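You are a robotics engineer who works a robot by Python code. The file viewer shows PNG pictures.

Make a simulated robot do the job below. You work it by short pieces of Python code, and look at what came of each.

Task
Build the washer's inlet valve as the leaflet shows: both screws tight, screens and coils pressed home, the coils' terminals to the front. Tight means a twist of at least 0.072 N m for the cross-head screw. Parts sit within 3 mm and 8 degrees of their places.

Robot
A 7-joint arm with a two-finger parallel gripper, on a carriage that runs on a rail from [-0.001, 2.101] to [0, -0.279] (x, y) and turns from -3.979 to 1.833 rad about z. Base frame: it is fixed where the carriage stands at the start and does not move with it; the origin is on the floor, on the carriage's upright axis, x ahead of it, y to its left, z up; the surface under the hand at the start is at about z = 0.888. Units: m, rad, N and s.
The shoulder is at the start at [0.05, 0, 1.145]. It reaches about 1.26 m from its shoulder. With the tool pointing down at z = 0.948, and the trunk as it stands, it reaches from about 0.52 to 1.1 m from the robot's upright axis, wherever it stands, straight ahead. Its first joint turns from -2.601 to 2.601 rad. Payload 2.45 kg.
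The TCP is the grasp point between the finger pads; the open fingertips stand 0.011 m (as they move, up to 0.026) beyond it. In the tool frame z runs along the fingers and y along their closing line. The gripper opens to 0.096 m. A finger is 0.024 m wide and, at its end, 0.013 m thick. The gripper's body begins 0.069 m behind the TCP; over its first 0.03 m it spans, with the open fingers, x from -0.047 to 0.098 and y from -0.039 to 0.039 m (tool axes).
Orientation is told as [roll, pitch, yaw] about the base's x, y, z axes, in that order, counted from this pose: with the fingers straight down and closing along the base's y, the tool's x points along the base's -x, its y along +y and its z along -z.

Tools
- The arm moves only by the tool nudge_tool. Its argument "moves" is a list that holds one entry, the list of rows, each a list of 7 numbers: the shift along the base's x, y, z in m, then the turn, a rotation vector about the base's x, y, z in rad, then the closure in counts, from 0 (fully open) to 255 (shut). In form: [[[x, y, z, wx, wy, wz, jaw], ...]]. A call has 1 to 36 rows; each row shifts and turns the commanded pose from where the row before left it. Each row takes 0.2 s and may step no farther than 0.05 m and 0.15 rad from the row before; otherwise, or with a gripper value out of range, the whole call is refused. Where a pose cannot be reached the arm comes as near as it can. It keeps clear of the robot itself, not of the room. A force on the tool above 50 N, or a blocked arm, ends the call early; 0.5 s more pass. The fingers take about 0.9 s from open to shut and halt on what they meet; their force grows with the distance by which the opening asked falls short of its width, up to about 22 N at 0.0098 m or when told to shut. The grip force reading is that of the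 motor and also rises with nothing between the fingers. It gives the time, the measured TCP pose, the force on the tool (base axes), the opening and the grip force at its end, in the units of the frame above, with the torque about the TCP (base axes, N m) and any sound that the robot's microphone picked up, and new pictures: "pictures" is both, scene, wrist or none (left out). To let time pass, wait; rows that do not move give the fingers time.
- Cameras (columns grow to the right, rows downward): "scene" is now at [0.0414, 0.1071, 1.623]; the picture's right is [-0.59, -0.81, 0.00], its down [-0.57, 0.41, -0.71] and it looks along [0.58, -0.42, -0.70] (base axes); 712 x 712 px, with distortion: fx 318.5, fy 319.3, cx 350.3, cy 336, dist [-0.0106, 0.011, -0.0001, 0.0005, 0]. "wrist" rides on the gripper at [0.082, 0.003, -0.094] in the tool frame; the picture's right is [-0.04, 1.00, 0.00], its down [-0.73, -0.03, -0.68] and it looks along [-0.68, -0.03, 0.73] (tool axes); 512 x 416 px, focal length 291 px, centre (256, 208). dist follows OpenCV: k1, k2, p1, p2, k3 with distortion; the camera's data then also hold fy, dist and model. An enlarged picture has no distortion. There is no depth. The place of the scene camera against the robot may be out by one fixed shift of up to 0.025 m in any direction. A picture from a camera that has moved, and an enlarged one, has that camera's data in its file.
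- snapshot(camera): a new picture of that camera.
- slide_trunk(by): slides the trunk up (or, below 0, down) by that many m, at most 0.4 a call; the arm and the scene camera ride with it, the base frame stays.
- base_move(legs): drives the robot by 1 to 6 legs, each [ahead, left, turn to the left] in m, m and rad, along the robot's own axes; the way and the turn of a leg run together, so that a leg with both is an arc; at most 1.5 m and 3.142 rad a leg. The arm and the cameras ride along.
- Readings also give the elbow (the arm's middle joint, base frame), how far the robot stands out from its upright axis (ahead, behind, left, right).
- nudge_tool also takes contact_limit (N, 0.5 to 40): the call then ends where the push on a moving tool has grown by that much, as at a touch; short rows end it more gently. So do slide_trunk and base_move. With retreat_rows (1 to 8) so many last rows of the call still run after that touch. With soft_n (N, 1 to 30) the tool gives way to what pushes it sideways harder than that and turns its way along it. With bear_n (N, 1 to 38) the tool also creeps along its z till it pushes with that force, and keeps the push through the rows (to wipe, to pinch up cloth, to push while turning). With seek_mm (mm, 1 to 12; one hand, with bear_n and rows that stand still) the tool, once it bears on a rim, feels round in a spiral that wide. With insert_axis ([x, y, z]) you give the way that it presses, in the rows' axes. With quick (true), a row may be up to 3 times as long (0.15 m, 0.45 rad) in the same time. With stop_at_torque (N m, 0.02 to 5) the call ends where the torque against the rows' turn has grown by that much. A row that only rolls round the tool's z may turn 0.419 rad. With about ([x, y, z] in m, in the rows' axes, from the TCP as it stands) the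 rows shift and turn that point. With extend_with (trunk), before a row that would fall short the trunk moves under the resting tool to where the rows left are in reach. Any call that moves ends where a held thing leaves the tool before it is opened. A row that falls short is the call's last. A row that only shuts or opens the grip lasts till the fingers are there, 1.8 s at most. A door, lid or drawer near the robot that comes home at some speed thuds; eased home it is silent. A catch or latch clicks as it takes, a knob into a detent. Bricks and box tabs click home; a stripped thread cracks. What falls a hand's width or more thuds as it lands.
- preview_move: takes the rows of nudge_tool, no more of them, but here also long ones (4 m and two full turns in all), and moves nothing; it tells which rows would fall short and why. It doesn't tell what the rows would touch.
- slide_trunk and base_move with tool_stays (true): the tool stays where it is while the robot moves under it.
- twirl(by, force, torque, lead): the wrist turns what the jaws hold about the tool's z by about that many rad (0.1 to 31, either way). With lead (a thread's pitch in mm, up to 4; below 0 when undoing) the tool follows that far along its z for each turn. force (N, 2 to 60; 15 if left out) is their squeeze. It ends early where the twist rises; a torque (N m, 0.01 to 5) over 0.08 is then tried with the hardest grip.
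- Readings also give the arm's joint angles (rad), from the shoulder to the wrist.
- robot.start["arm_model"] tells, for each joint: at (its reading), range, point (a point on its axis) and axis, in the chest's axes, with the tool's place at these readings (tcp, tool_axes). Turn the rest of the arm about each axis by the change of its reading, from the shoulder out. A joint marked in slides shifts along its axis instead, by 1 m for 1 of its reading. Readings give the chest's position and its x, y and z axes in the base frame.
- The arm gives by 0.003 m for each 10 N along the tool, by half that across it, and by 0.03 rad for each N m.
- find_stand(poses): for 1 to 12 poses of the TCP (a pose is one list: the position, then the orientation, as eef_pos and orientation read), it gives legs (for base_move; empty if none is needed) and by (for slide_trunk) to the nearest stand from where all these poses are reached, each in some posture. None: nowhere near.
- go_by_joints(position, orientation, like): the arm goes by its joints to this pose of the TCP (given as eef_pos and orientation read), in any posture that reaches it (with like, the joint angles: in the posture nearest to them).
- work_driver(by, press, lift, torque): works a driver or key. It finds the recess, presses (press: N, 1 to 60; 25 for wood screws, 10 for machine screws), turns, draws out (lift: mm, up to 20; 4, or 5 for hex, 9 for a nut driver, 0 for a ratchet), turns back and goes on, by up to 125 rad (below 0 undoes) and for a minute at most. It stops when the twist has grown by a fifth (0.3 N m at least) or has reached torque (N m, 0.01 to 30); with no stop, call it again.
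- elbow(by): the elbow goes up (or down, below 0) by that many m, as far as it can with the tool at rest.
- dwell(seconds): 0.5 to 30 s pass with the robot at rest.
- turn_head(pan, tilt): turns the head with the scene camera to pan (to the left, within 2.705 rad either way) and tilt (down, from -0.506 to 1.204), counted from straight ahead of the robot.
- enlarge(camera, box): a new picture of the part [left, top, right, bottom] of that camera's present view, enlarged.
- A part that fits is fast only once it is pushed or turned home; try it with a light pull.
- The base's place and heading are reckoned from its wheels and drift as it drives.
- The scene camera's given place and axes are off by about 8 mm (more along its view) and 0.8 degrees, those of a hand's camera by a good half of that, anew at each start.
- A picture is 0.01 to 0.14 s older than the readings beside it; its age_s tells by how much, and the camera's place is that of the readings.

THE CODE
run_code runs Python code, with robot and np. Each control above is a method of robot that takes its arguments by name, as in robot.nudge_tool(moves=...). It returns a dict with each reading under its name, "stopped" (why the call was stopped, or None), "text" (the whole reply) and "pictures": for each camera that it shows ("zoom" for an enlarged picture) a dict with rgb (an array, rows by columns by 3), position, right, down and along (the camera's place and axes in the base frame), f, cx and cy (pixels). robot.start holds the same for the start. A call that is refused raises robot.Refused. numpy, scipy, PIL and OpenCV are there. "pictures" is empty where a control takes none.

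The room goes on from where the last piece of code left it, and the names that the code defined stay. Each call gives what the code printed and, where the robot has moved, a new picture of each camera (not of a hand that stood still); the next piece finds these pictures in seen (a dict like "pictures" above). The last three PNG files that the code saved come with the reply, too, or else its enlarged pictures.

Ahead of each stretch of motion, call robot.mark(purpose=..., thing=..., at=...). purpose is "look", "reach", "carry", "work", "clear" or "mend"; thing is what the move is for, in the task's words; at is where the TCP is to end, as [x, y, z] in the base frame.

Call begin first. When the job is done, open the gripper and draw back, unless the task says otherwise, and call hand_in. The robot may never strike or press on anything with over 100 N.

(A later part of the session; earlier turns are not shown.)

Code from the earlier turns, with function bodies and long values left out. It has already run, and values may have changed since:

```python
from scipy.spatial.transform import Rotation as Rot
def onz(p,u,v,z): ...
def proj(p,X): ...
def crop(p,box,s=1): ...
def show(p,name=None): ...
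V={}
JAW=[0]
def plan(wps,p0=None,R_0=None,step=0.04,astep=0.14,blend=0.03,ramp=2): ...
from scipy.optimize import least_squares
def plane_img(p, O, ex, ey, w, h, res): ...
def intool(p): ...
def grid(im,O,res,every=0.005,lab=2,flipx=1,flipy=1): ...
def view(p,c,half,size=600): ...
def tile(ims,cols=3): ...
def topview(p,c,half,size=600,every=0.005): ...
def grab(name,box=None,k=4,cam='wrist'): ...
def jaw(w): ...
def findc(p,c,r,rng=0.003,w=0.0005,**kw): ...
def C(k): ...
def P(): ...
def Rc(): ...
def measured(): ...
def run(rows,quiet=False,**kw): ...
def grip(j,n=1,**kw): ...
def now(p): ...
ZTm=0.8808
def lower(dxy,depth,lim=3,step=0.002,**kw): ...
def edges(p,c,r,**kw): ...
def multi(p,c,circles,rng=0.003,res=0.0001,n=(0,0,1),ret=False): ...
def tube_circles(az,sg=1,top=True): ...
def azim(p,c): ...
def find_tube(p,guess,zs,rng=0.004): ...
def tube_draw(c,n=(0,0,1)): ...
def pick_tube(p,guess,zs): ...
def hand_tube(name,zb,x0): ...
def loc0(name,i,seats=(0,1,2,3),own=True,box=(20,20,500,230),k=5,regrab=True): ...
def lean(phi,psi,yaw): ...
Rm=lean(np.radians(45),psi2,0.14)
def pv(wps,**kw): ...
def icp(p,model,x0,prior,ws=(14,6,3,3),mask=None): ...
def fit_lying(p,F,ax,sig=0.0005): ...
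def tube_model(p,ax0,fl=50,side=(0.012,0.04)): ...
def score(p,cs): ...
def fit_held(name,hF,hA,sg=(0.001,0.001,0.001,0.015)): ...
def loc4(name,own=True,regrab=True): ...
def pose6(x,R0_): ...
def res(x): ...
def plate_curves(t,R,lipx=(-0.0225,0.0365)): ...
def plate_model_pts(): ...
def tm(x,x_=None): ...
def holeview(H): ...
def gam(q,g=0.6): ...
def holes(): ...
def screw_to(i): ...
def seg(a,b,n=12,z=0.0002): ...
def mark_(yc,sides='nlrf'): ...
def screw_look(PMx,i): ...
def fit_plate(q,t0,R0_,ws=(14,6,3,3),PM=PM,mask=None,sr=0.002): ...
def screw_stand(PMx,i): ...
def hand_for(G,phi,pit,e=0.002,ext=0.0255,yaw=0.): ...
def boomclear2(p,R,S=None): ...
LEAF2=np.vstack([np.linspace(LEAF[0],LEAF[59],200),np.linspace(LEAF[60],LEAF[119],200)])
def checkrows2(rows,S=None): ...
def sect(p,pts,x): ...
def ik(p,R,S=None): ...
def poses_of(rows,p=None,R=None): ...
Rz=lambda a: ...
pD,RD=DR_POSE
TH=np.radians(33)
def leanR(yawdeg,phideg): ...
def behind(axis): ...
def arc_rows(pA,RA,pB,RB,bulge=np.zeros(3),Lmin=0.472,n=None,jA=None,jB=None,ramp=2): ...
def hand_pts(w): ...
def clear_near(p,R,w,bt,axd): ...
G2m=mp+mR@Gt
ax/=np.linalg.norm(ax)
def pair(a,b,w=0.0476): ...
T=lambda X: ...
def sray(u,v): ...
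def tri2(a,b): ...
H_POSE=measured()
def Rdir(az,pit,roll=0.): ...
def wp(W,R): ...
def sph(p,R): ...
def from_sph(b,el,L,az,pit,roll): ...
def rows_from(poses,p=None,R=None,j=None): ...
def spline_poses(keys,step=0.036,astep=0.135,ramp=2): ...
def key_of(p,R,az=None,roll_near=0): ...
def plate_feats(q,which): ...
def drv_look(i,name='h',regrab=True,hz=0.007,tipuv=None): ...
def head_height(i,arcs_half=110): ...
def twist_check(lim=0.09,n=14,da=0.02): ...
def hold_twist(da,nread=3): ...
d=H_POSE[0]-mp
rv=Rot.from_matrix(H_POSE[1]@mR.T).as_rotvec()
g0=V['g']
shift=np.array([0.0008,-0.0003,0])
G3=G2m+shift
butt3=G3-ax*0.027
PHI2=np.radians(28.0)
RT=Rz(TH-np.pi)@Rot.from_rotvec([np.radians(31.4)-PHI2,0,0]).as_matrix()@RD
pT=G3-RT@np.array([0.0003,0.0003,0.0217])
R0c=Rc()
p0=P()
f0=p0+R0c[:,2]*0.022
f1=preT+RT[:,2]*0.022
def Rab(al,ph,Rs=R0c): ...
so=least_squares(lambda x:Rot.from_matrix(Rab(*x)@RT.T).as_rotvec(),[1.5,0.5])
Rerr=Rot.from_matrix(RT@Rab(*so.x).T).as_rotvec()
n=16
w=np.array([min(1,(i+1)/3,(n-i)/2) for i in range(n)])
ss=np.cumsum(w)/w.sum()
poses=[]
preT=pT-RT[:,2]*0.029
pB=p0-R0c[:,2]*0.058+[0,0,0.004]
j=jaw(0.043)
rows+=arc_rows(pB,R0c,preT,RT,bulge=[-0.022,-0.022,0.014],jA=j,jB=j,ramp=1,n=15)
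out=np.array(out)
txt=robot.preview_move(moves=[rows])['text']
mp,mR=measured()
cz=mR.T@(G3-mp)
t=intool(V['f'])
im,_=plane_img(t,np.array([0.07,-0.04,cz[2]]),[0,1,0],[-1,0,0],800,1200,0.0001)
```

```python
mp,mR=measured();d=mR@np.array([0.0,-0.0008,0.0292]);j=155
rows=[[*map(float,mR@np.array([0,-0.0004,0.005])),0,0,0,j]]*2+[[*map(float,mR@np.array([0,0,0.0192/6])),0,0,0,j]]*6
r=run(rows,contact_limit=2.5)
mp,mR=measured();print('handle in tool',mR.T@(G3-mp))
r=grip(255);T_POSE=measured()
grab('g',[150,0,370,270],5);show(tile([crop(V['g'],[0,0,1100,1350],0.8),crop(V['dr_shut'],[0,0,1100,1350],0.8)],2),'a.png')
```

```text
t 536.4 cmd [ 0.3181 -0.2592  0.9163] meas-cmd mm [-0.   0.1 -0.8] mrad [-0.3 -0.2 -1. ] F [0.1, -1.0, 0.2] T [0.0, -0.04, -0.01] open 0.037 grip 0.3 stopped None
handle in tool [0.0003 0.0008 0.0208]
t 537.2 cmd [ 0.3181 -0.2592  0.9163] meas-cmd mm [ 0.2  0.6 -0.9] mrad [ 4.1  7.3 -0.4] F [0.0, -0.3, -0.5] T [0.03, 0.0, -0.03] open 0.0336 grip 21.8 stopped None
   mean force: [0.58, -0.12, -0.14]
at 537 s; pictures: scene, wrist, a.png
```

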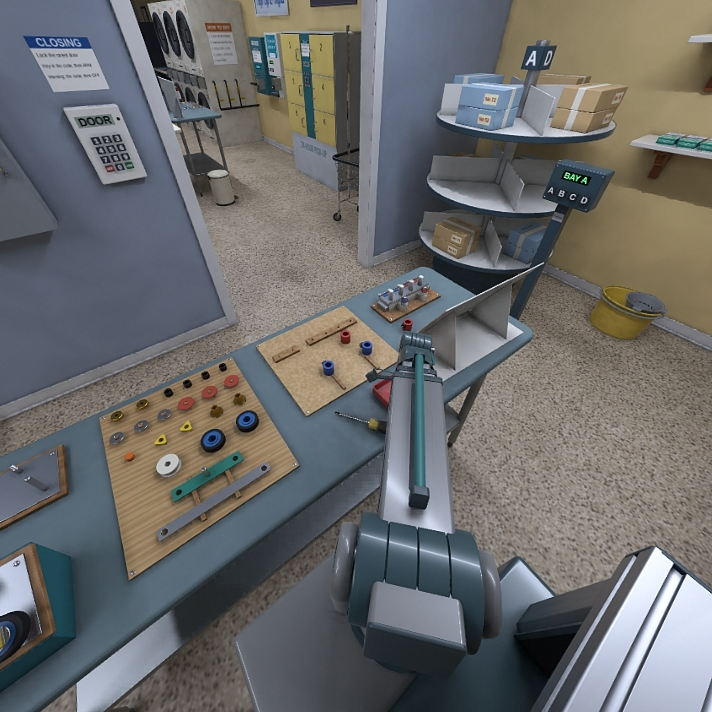

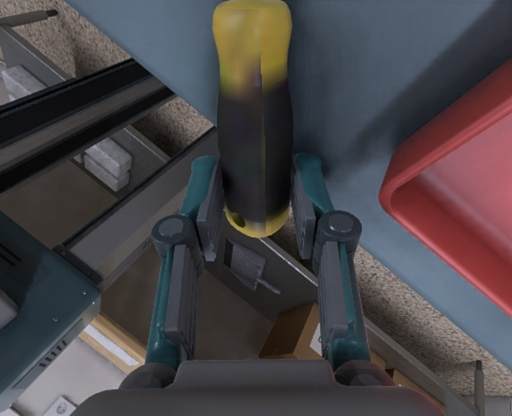

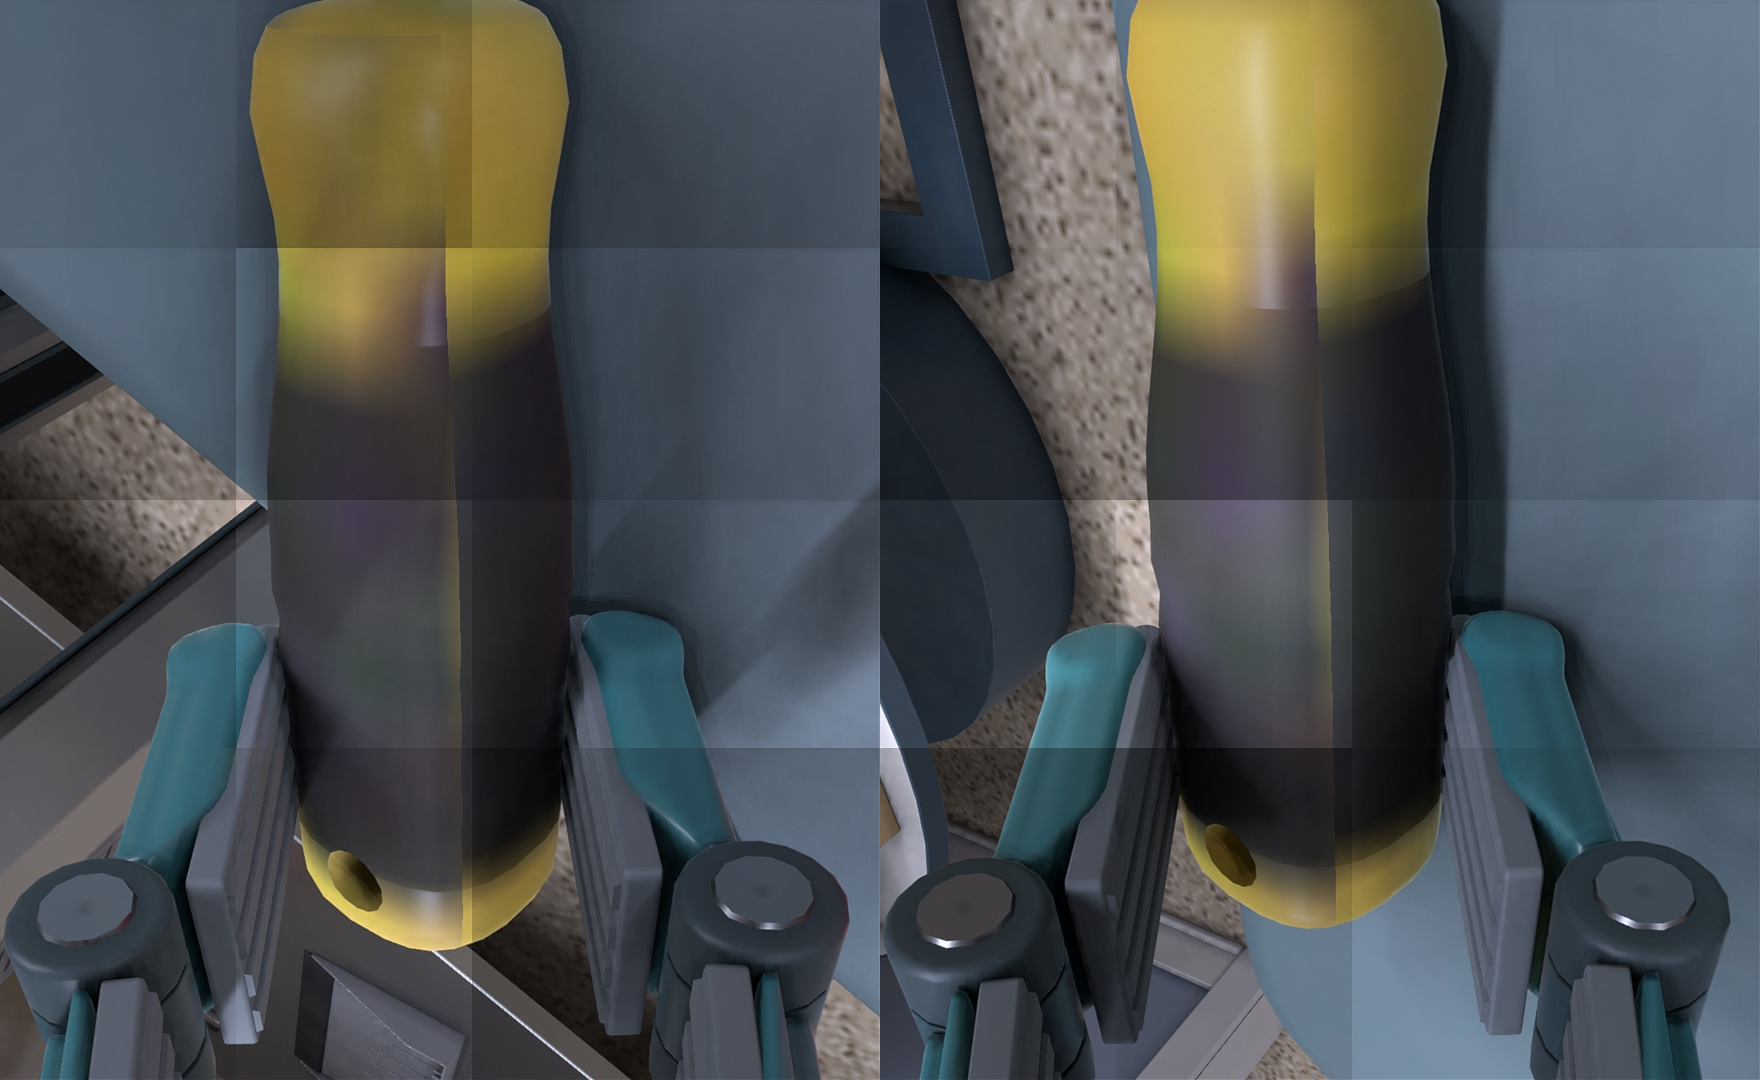

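```python
print(P(),Rc(),JAW,TH,G3)
```

```text
[ 0.3181 -0.2592  0.9163] [[ 0.8505  0.4609 -0.2535]
 [ 0.5259 -0.7547  0.3923]
 [-0.0105 -0.467  -0.8842]] [255] 0.5759586531581288 [ 0.3134 -0.2514  0.8967]
at 537 s; pictures: none, as the robot has not moved
```

```python
pT=P();gt=Rc().T@(G3-pT);print(gt)
RE=Rz(np.pi-TH)@RT;print(np.degrees(Rot.from_matrix(RE@leanR(0,28).T).as_rotvec()),np.degrees(Rot.from_matrix(RT@leanR(-147,28).T).as_rotvec()))
GE=np.array([0.7485,-0.888,0.8967]);pE=GE-RE@gt;print(pE,boomclear2(pE,RE),ik(pE,RE)[0])
first=[[0,0,0.003,0,0,0,255.],[0,0,0.005,0,0,0,255.]]
wps=[(pT+[0.002,0,0.028],RT),((0.385,-0.275,0.995),leanR(-143,14)),((0.56,-0.36,1.03),leanR(-105,5)),((0.72,-0.62,1.04),leanR(-50,8)),((0.750,-0.835,1.02),leanR(0,25)),(pE+[0,0,0.008],RE)]
rows=first+plan(wps,p0=pT+[0,0,0.008],step=0.035,astep=0.13,blend=0.05,ramp=3)
print(len(rows),checkrows2(rows))
tipT=np.array([0.177,0.0015,0.030])
for p,R in poses_of(rows): print(p.round(3),(p+R@tipT).round(3),ik(p,R)[0].round(0),np.round(boomclear2(p,R),3))
print(robot.preview_move(moves=[rows[:36]])['text'])
```

```text
[0.0003 0.0011 0.0215]
[ 0. -0.  0.] [0. 0. 0.]
[ 0.7488 -0.8789  0.9162] (0.004770474764105276, np.float64(1.0501577935447661)) [  48.0929   -5.1936 1050.1578  -20.2211  -64.8168  -41.241 ]
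33 (np.float64(0.0065), np.float64(1.0495), np.float64(0.4784))
[ 0.318 -0.259  0.919] [ 0.462 -0.155  0.89 ] [  47.  -11.  481.    5. -106.  102.] [1.    0.481]
[ 0.318 -0.259  0.924] [ 0.462 -0.155  0.895] [  47.  -10.  480.    5. -107.  102.] [1.   0.48]
[ 0.319 -0.259  0.933] [ 0.463 -0.155  0.904] [  47.   -9.  479.    5. -108.  102.] [1.    0.479]
[ 0.325 -0.26   0.948] [ 0.468 -0.156  0.918] [  46.   -7.  478.    5. -109.  102.] [1.    0.478]
[ 0.344 -0.265  0.963] [ 0.487 -0.16   0.934] [  45.   -5.  479.    5. -107.  103.] [1.    0.479]
[ 0.371 -0.272  0.983] [ 0.512 -0.165  0.953] [  42.   -2.  482.    4. -105.  104.] [1.    0.482]
[ 0.4   -0.283  0.996] [ 0.534 -0.168  0.967] [  40.    1.  498.    3. -103.  101.] [1.    0.498]
[ 0.43  -0.297  1.004] [ 0.551 -0.168  0.975] [  39.    1.  525.    2. -103.   96.] [0.1   0.525]
[ 0.46  -0.311  1.01 ] [ 0.566 -0.17   0.982] [  38.    2.  553.    1. -102.   91.] [0.114 0.553]
[ 0.49  -0.326  1.016] [ 0.58  -0.173  0.988] [  37.    3.  580.   -0. -101.   85.] [0.125 0.58 ]
[ 0.52  -0.341  1.022] [ 0.593 -0.179  0.993] [  36.    3.  608.   -1. -100.   79.] [0.134 0.608]
[ 0.548 -0.359  1.027] [ 0.603 -0.19   0.997] [ 35.   4. 634.  -1. -99.  73.] [0.139 0.634]
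[ 0.571 -0.382  1.03 ] [ 0.607 -0.209  1.   ] [ 36.   4. 665.  -2. -98.  66.] [0.137 0.665]
[ 0.591 -0.41   1.032] [ 0.607 -0.234  1.001] [ 36.   4. 696.  -3. -98.  59.] [0.133 0.696]
[ 0.608 -0.439  1.033] [ 0.606 -0.262  1.002] [ 37.   4. 728.  -4. -98.  52.] [0.149 0.728]
[ 0.626 -0.468  1.034] [ 0.605 -0.292  1.003] [ 38.   4. 759.  -5. -98.  45.] [0.142 0.759]
[ 0.644 -0.497  1.035] [ 0.604 -0.325  1.004] [ 38.   3. 790.  -5. -97.  38.] [0.136 0.79 ]
[ 0.662 -0.526  1.036] [ 0.604 -0.36   1.005] [ 39.   3. 821.  -6. -97.  32.] [0.13  0.821]
[ 0.68  -0.555  1.038] [ 0.604 -0.396  1.006] [ 40.   3. 851.  -7. -96.  25.] [0.125 0.851]
[ 0.698 -0.585  1.039] [ 0.605 -0.435  1.008] [ 40.   3. 882.  -7. -95.  18.] [0.119 0.882]
[ 0.713 -0.615  1.039] [ 0.603 -0.476  1.008] [ 41.   3. 910.  -8. -95.  11.] [0.099 0.91 ]
[ 0.722 -0.644  1.037] [ 0.597 -0.52   1.005] [ 42.   3. 931. -10. -93.   4.] [0.093 0.931]
[ 0.727 -0.673  1.035] [ 0.588 -0.566  1.   ] [ 42.   3. 947. -12. -90.  -3.] [0.087 0.947]
[ 0.732 -0.703  1.032] [ 0.579 -0.615  0.996] [ 43.   2. 961. -14. -88. -11.] [0.079 0.961]
[ 0.736 -0.733  1.029] [ 0.574 -0.665  0.993] [ 44.   2. 975. -15. -85. -18.] [0.071 0.975]
[ 0.74  -0.763  1.027] [ 0.57  -0.716  0.991] [ 45.   2. 989. -16. -81. -25.] [0.065 0.989]
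[ 0.744 -0.792  1.024] [ 0.569 -0.768  0.99 ] [  45.    1. 1002.  -17.  -78.  -32.] [0.057 1.002]
[ 0.747 -0.819  1.016] [ 0.57  -0.816  0.985] [  46.    1. 1013.  -18.  -74.  -39.] [0.046 1.013]
[ 0.749 -0.841  0.999] [ 0.572 -0.848  0.969] [  47.   -0. 1024.  -18.  -71.  -42.] [0.034 1.024]
[ 0.749 -0.857  0.971] [ 0.572 -0.866  0.942] [  47.   -2. 1035.  -19.  -69.  -42.] [0.023 1.035]
[ 0.749 -0.868  0.948] [ 0.572 -0.877  0.918] [  48.   -3. 1042.  -19.  -67.  -42.] [0.015 1.042]
[ 0.749 -0.875  0.932] [ 0.572 -0.884  0.903] [  48.   -4. 1047.  -20.  -66.  -42.] [0.009 1.047]
[ 0.749 -0.879  0.924] [ 0.572 -0.888  0.895] [  48.   -5. 1049.  -20.  -65.  -41.] [0.007 1.049]
every row is in reach
at 537 s; pictures: scene, wrist
```

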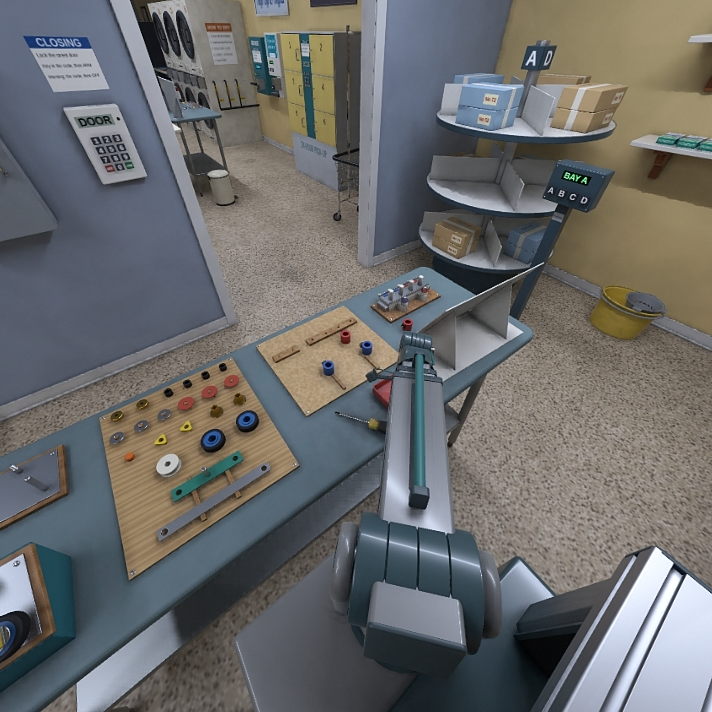

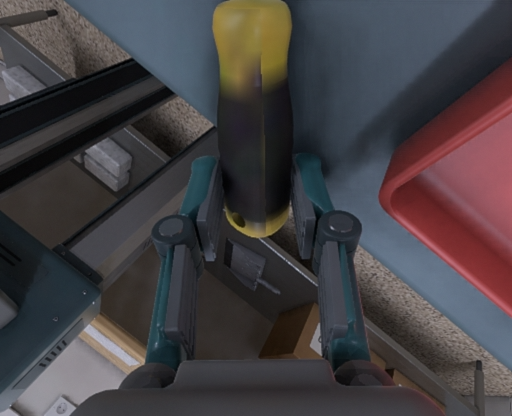

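```python
r=robot.snapshot(camera='scene')
from PIL import Image
Image.fromarray(r['pictures']['scene']['rgb']).resize((1424,1424)).save('sc.png')
```

```text
at 537 s; pictures: sc.png
```

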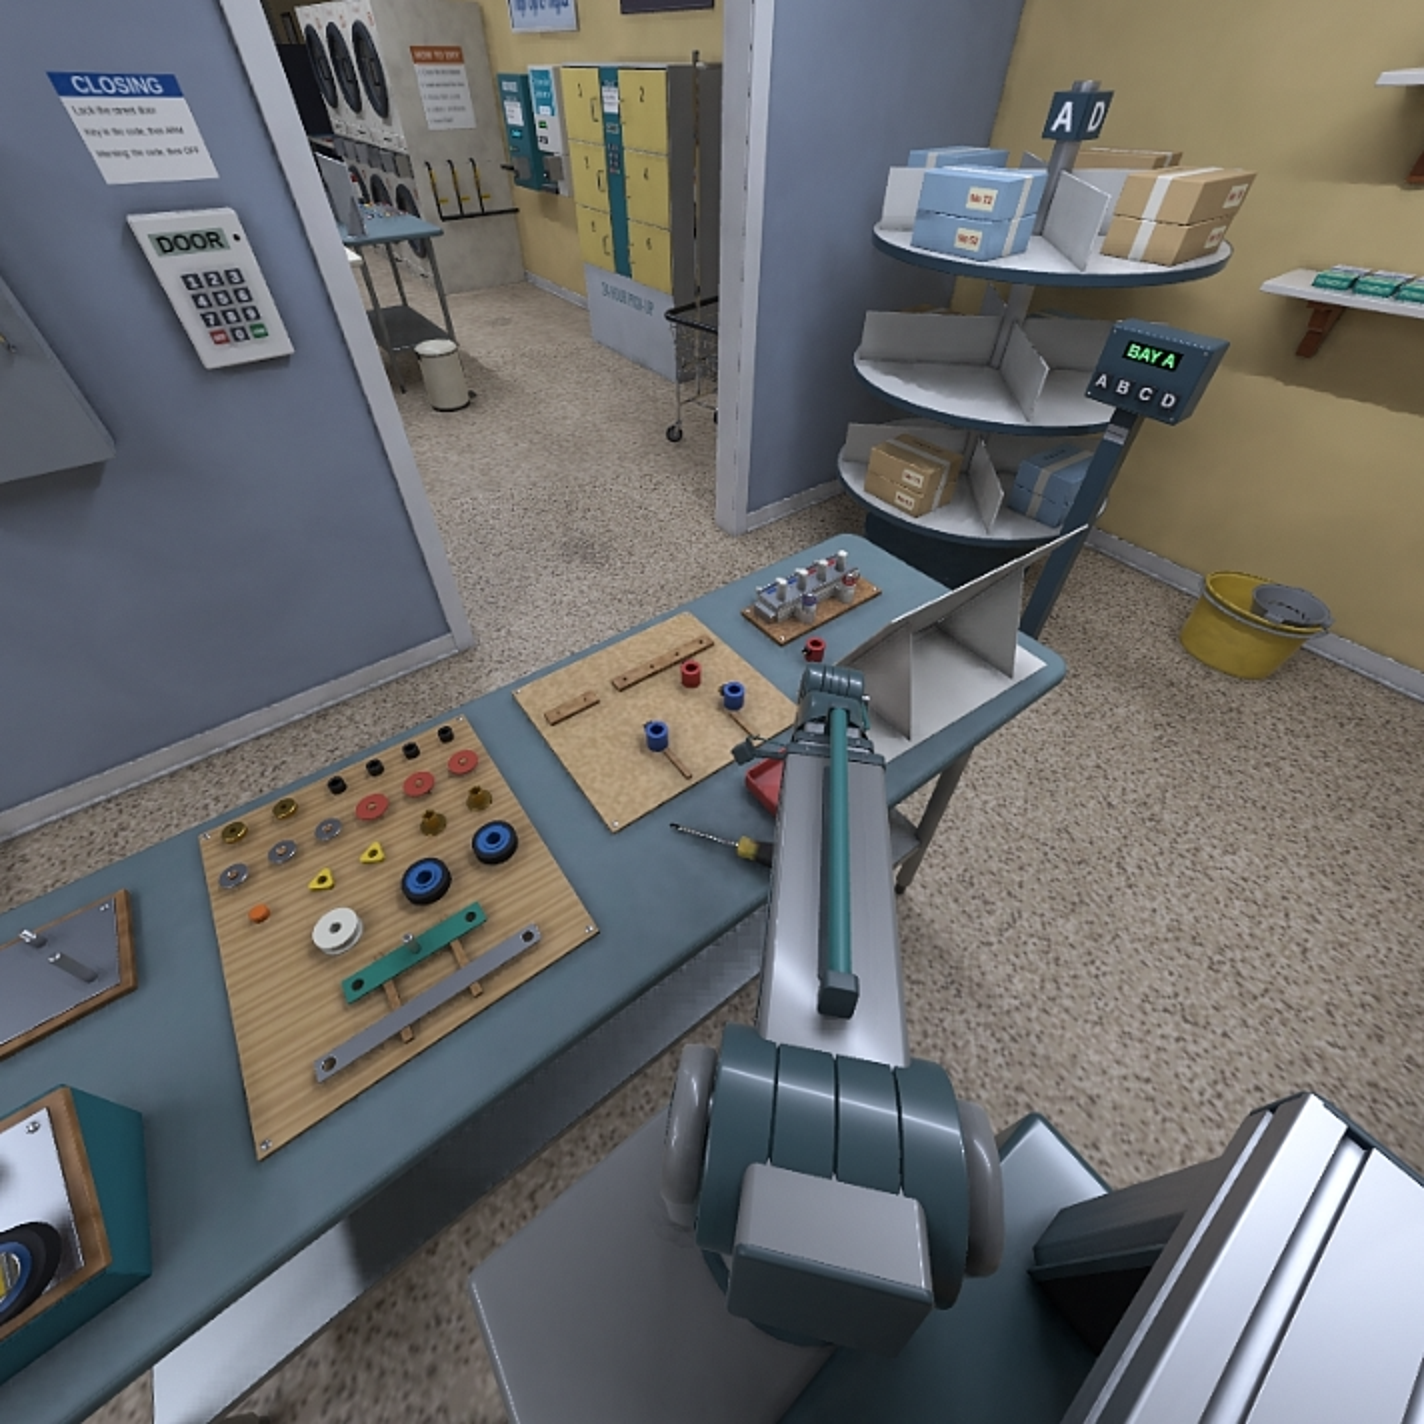

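```python
robot.mark(purpose='carry',thing='screwdriver',at=[float(x) for x in pE])
r=run(rows)
print(measured()[0],P())
```

```text
t 544.3 cmd [ 0.7488 -0.8789  0.9242] meas-cmd mm [ 1.4  1.4 -1.2] mrad [-4.3 -4.9 -1.5] F [0.1, 0.4, -0.4] T [-0.04, -0.03, -0.02] open 0.0336 grip 22.0 stopped None
[ 0.7502 -0.8775  0.923 ] [ 0.7488 -0.8789  0.9242]
at 544 s; pictures: scene, wrist
```

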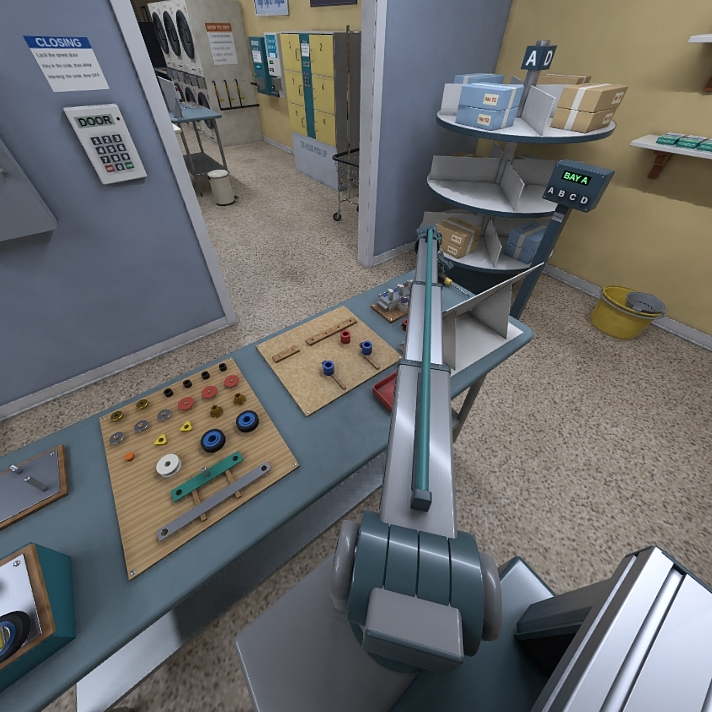

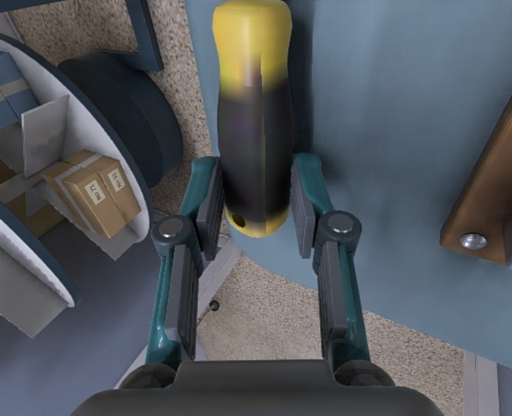

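```python
q=now(grab('back1',None,2))
for uv in [(185,0),(200,80),(215,150),(235,242),(270,275),(320,298),(460,350)]:
    print(uv,onz(q,np.array(uv)*2.,ZTm).round(4))
pm,Rm=measured();print(pm+Rm@gt,pm+Rm@tipT)
show(topview(q,(0.74,-0.87,ZTm),0.1,800,0.02))
```

```text
Traceback (most recent call last):
  File "code175", line 3, in <module>
    print(uv,onz(q,np.array(uv)*2.,ZTm).round(4))
             ~~~^^^^^^^^^^^^^^^^^^^^^^^
TypeError: onz() missing 1 required positional argument: 'z'
at 544 s; pictures: 2034_zoom.png, 2035_zoom.png, 2036_zoom.png
```

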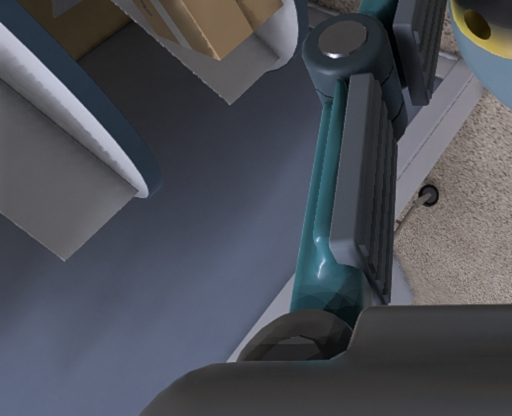

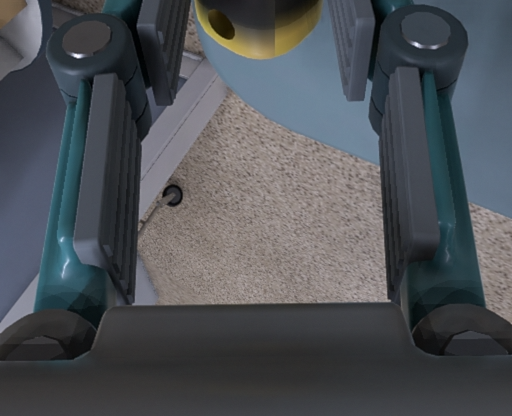

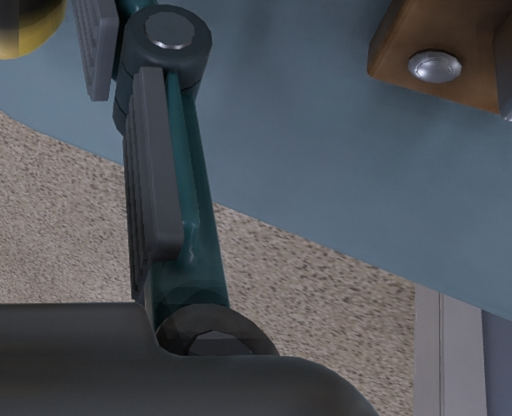

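```python
for uv in [(185,0),(200,80),(215,150),(235,242),(270,275),(320,298),(460,350)]:
    print(uv,onz(q,uv[0]*2.,uv[1]*2.,ZTm).round(4))
pm,Rm=measured();print(pm+Rm@gt,pm+Rm@tipT)
show(topview(q,(0.74,-0.87,ZTm),0.1,800,0.02))
```

```text
(185, 0) [ 0.6818 -0.9298  0.8808]
(200, 80) [ 0.7157 -0.9301  0.8808]
(215, 150) [ 0.757  -0.929   0.8808]
(235, 242) [ 0.841  -0.9265  0.8808]
(270, 275) [ 0.8677 -0.8965  0.8808]
(320, 298) [ 0.8716 -0.8536  0.8808]
(460, 350) [ 0.866  -0.7618  0.8808]
[ 0.75   -0.8867  0.9035] [ 0.5734 -0.8861  0.8931]
at 544 s; pictures: v209.png
```

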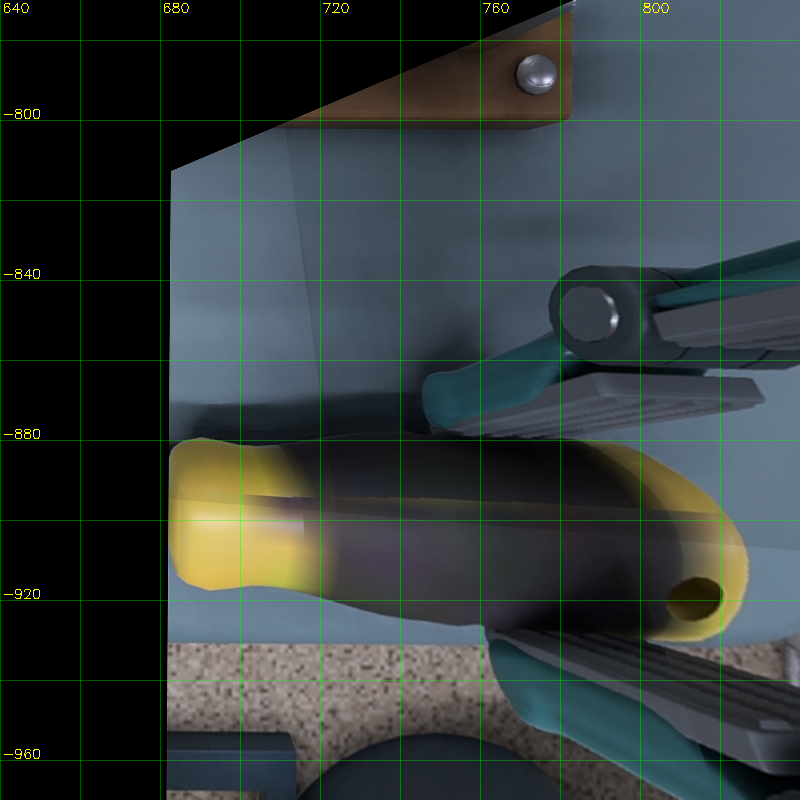

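```python
r=lower((0,0),0.012,lim=2,step=0.0015);print(r['text'][:900]);pm,Rm=measured();print(pm+Rm@gt,pm+Rm@tipT)
```

```text
t 546.4 cmd [ 0.7495 -0.8787  0.9159] meas-cmd mm [0. 0. 0.] mrad [0. 0. 0.] F [-0.4, -0.2, 0.4] T [-0.01, 0.04, 0.03] open 0.0336 grip 21.8 stopped stopped in row 8: the force on the tool changed by as much as was asked; the commanded pose now lies on the row's line, as far along as the tool got
   stopped in row 8: the force on the tool changed by as much as was asked; the commanded pose now lies on the row's line, as far along as the tool got
time_s: 546.4
eef_pos: [0.7494, -0.8791, 0.9162]
orientation: [-0.49, -0.013, -0.023]
force: [-0.4, -0.2, 0.4]
wrist_torque: [-0.01, 0.04, 0.03]
opening: 0.0336
finger_force: 21.8
joint angles: [0.838, 1.48, 0.295, 0.295, -0.356, -1.127, -0.714]
elbow: [0.6839, -0.7006, 1.1158]
joints allow a turn about the tool's z of: [3.665, -2.269]
trunk travel left (down, up): [-0.708, 0.002]
robot x, y, heading: [-0.0004, 0.0008, 0.001]
stands out: [0.801, 0.219, 2.311, 0.916]
chest position: [0.0008, 0.0017, 1.2024]
chest axes: [[1.0, 0.0, 0.0], [0.0, 1.0, 0.0], [0.0, 0.0, 1.0]]
head pan, tilt: [-0.628, 0.778]
stopped in row 8: the force on the tool changed by as much as was asked; the commanded pose now lies on the row's line, as far along as the tool got
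[ 0.7493 -0.8879  0.8964] [ 0.5726 -0.8874  0.8864]
at 546 s; pictures: scene, wrist
```

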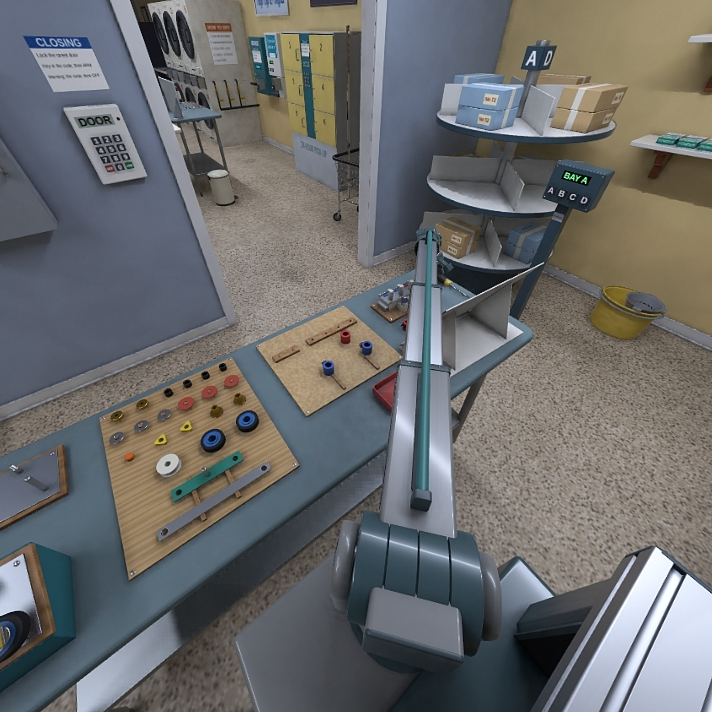

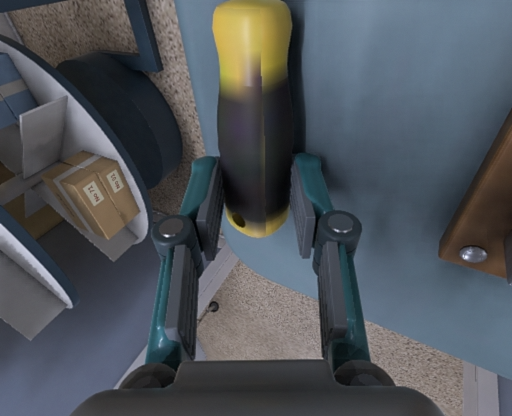

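```python
robot.mark(purpose='clear',thing='screwdriver',at=[float(x) for x in P()-Rc()[:,2]*0.035])
r=run([[0,0,0,0,0,0,157]]+[[0,0,0,0,0,0,157]]*2)
```

```text
t 547.3 cmd [ 0.7495 -0.8787  0.9159] meas-cmd mm [0. 0. 0.] mrad [ 0. -0.  0.] F [0.2, 0.7, -0.2] T [0.0, 0.01, -0.02] open 0.0368 grip 0.1 stopped None
   mean force: [0.02, -0.04, -0.03]
at 547 s; pictures: scene, wrist
```

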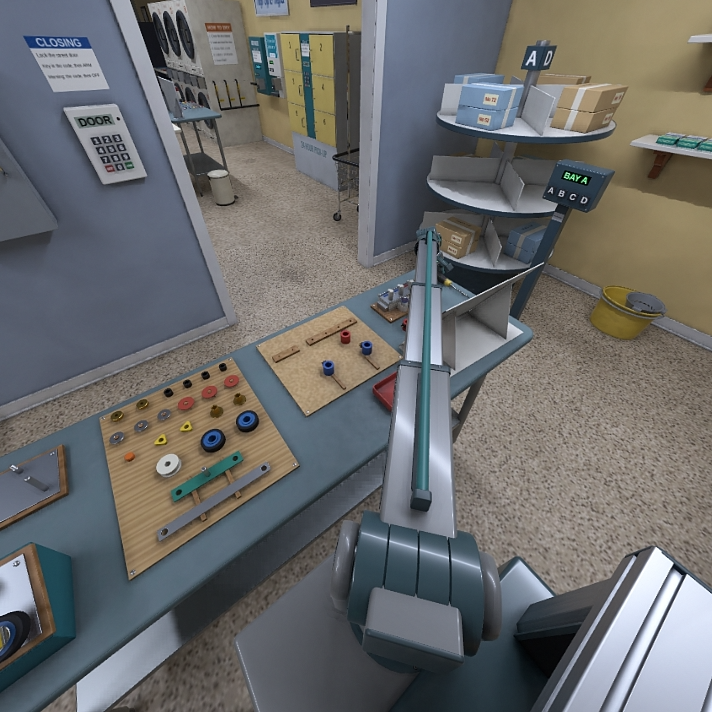

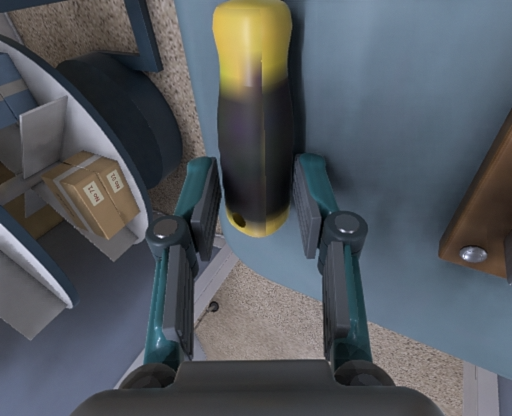

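```python
COIL={'R1':np.array([0.596,-0.5645,0.9148]),'R2':np.array([0.6727,-0.3453,0.9228]),'B1':np.array([0.5888,-0.3718,0.9228]),'B2':np.array([0.593,-0.2223,0.9228])}
def seen_in(c,m=0.03):
    out=[]
    for k in V:
        try: q=C(k)
        except Exception as e: continue
        d=(c-q['position'])@q['along']
        if d<0.03: continue
        u,v=proj(q,c);h=m*q['f']/d;H,W=q['rgb'].shape[:2]
        if h*0.7<u<W-h*0.7 and h*0.7<v<H-h*0.7:
            e=(c-q['position']);L=np.linalg.norm(e)
            out.append((round(L,3),k,round(float(np.degrees(np.arccos(-e[2]/L)))),round(float(np.degrees(np.arctan2(-e[1],-e[0])))),round(q['f'])))
    return sorted(out)
for n,c in COIL.items(): print(n,seen_in(c)[:12])
ims=[]
for n,c in COIL.items():
    for s_ in seen_in(c)[:4]: ims.append(view(C(s_[1]),c-[0,0,0.012],0.04,400))
    while len(ims)%4: ims.append(np.zeros((400,400,3),np.uint8))
show(tile(ims,4))
```

```text
R1 [(np.float64(0.448), 'w1', 12, 76, 873), (np.float64(0.448), 'w1h', 12, 76, 1747), (np.float64(0.456), 'w0', 27, 129, 1456), (np.float64(0.542), 'w2', 17, -51, 1456), (np.float64(1.118), 's0', 52, 130, 1911), (np.float64(1.118), 's1', 52, 130, 1911), (np.float64(1.118), 's2', 52, 130, 1911), (np.float64(1.118), 's3', 52, 130, 956), (np.float64(1.155), 's4', 49, 130, 1911), (np.float64(1.155), 's5', 49, 130, 1911), (np.float64(1.155), 's6', 49, 130, 1911), (np.float64(1.155), 's7', 49, 130, 1911)]
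R2 [(np.float64(0.258), 'w4', 63, 57, 1164), (np.float64(0.315), 'w3', 66, 65, 1164), (np.float64(0.452), 'w0', 28, -164, 1456), (np.float64(1.042), 's0', 49, 145, 1911), (np.float64(1.042), 's1', 49, 145, 1911), (np.float64(1.042), 's2', 49, 145, 1911), (np.float64(1.042), 's3', 49, 145, 956)]
B1 [(np.float64(0.375), 'w3', 70, 55, 1164), (np.float64(0.417), 'w0', 18, -166, 1456), (np.float64(1.005), 's0', 47, 139, 1911), (np.float64(1.005), 's1', 47, 139, 1911), (np.float64(1.005), 's2', 47, 139, 1911), (np.float64(1.005), 's3', 47, 139, 956), (np.float64(1.045), 's11', 45, 139, 1911)]
B2 [(np.float64(0.189), 'wTb', 40, 122, 1456), (np.float64(0.455), 'w0', 29, -125, 1456), (np.float64(0.945), 's0', 43, 150, 1911), (np.float64(0.945), 's1', 43, 150, 1911), (np.float64(0.945), 's3', 43, 150, 956), (np.float64(0.988), 's11', 41, 150, 1911)]
at 547 s; pictures: v210.png
```

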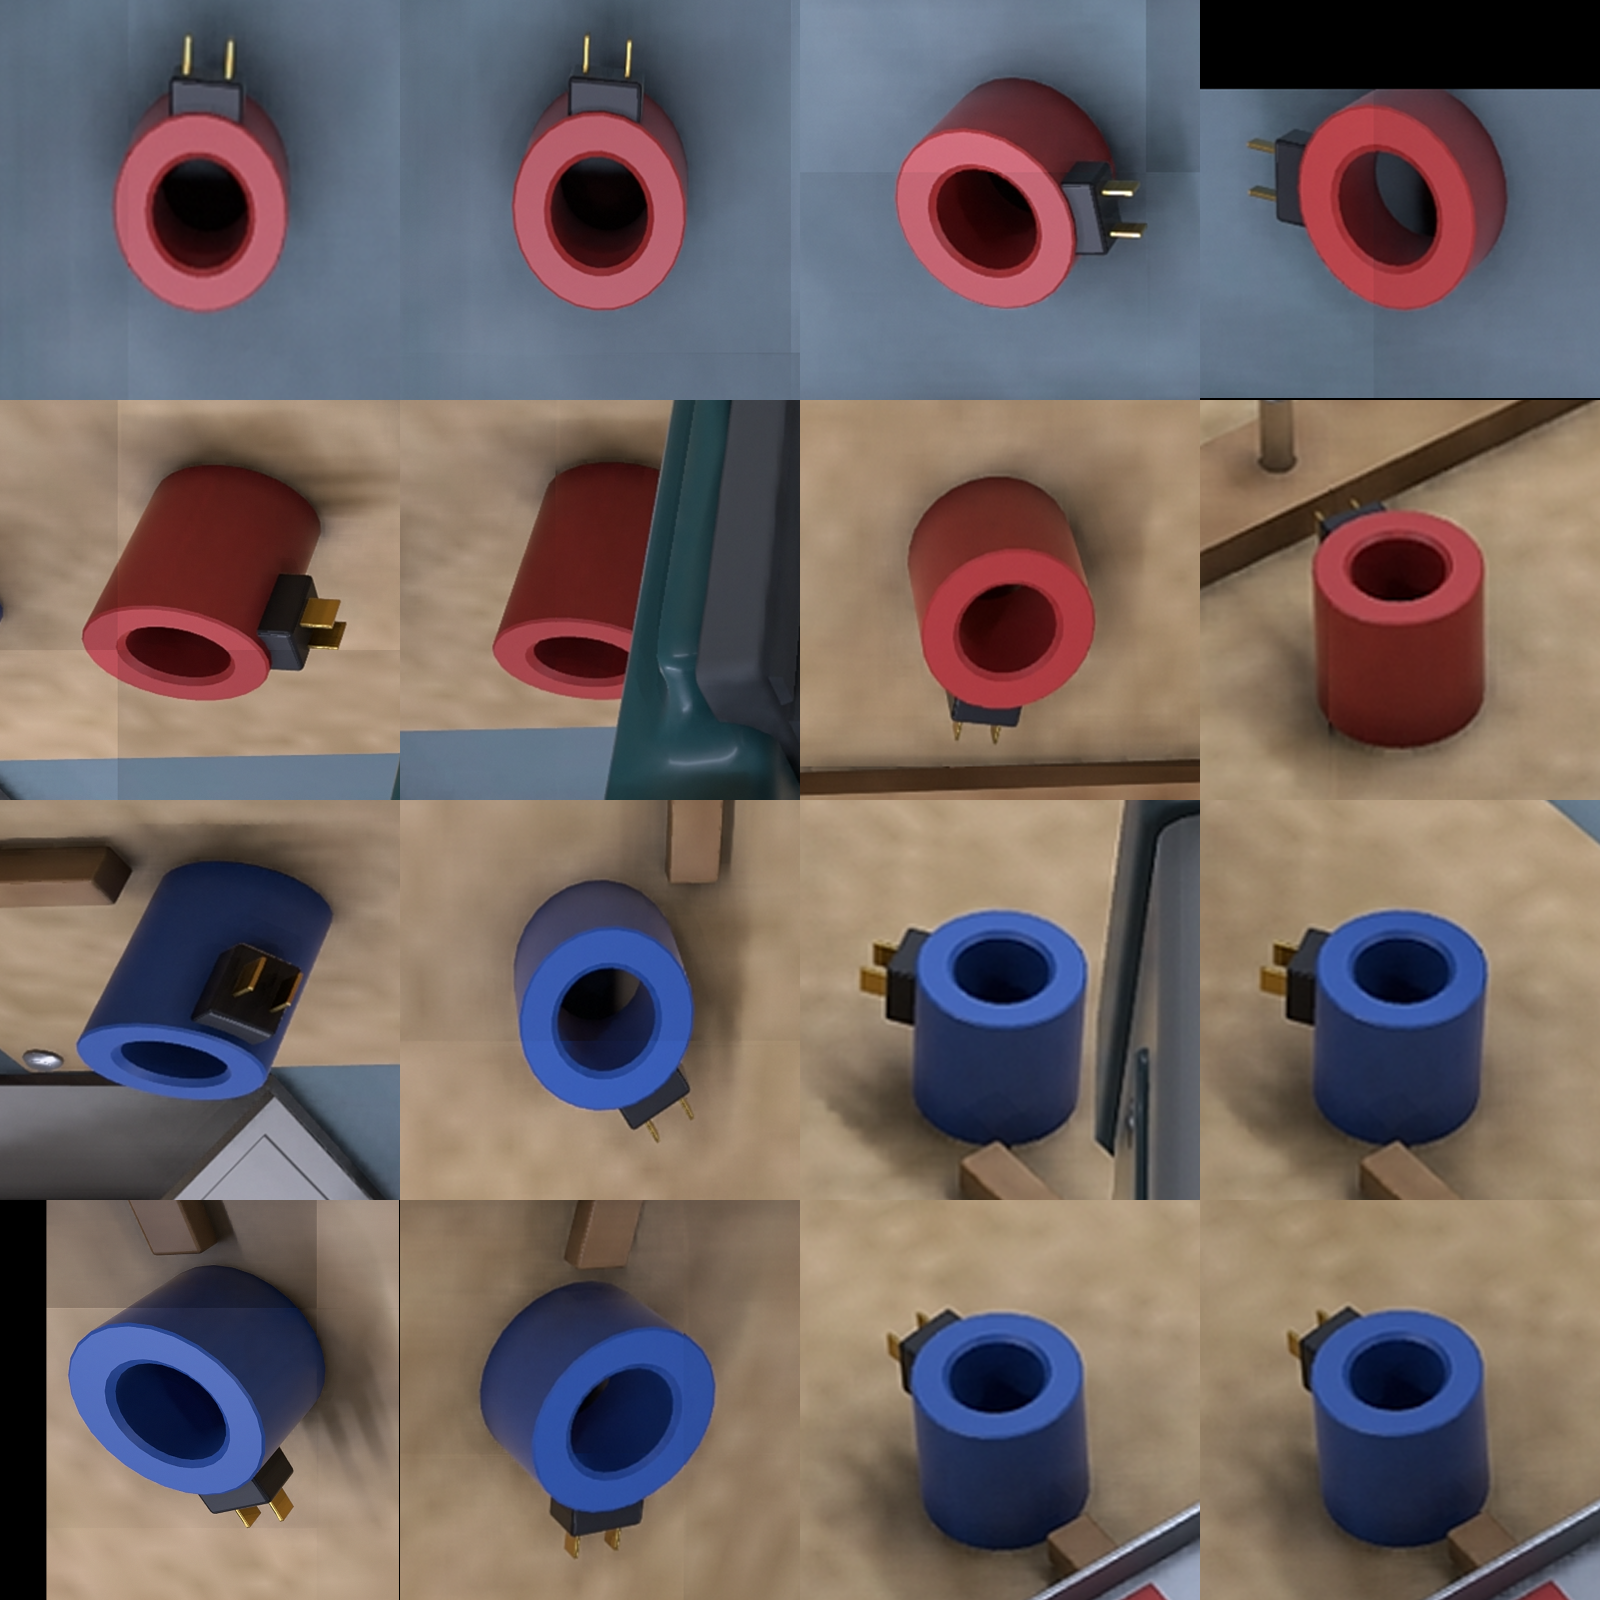

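```python
ims=[]
for n,ks in [('R1',['w1h','w0']),('R2',['w0','w4']),('B1',['w0','w3']),('B2',['w0','wTb'])]:
    for k in ks:
        q=C(k);c,r_,qq=findc(q,COIL[n],0.0165,rng=0.004,w=0.001);print(n,k,c.round(4),round(r_,4),qq)
        ims.append(topview(q,c-[0,0,0.003],0.04,480,0.01))
show(tile(ims,4))
lc=np.array([0.47,-0.69,1.01]);print(seen_in(lc,0.05)[:20])
import glob;print([f for f in sorted(glob.glob('*.png')) if not f.startswith('v') and 'zoom' not in f][:40])
```

```text
R1 w1h [ 0.5963 -0.5644  0.9148] 0.0165 1.0
R1 w0 [ 0.5961 -0.5642  0.9148] 0.0166 0.8583333333333333
R2 w0 [ 0.6727 -0.3453  0.9228] 0.0169 1.0
R2 w4 [ 0.6721 -0.3462  0.9228] 0.0165 0.9166666666666666
B1 w0 [ 0.5889 -0.3718  0.9228] 0.0169 1.0
B1 w3 [ 0.5879 -0.3732  0.9228] 0.0165 0.9416666666666667
B2 w0 [ 0.5932 -0.2224  0.9228] 0.0169 1.0
B2 wTb [ 0.5908 -0.2217  0.9228] 0.0164 0.9083333333333333
[(np.float64(0.431), 'w1', 37, 55, 873), (np.float64(0.479), 'w2', 28, 1, 1456), (np.float64(0.479), 'w2h', 28, 1, 1747), (np.float64(1.089), 's0', 57, 119, 1911), (np.float64(1.089), 's1', 57, 119, 1911), (np.float64(1.089), 's3', 57, 119, 956), (np.float64(1.122), 's4', 54, 119, 1911)]
['a.png', 'b.png', 'c.png', 's.png', 'sc.png', 'w.png']
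at 547 s; pictures: v211.png
```

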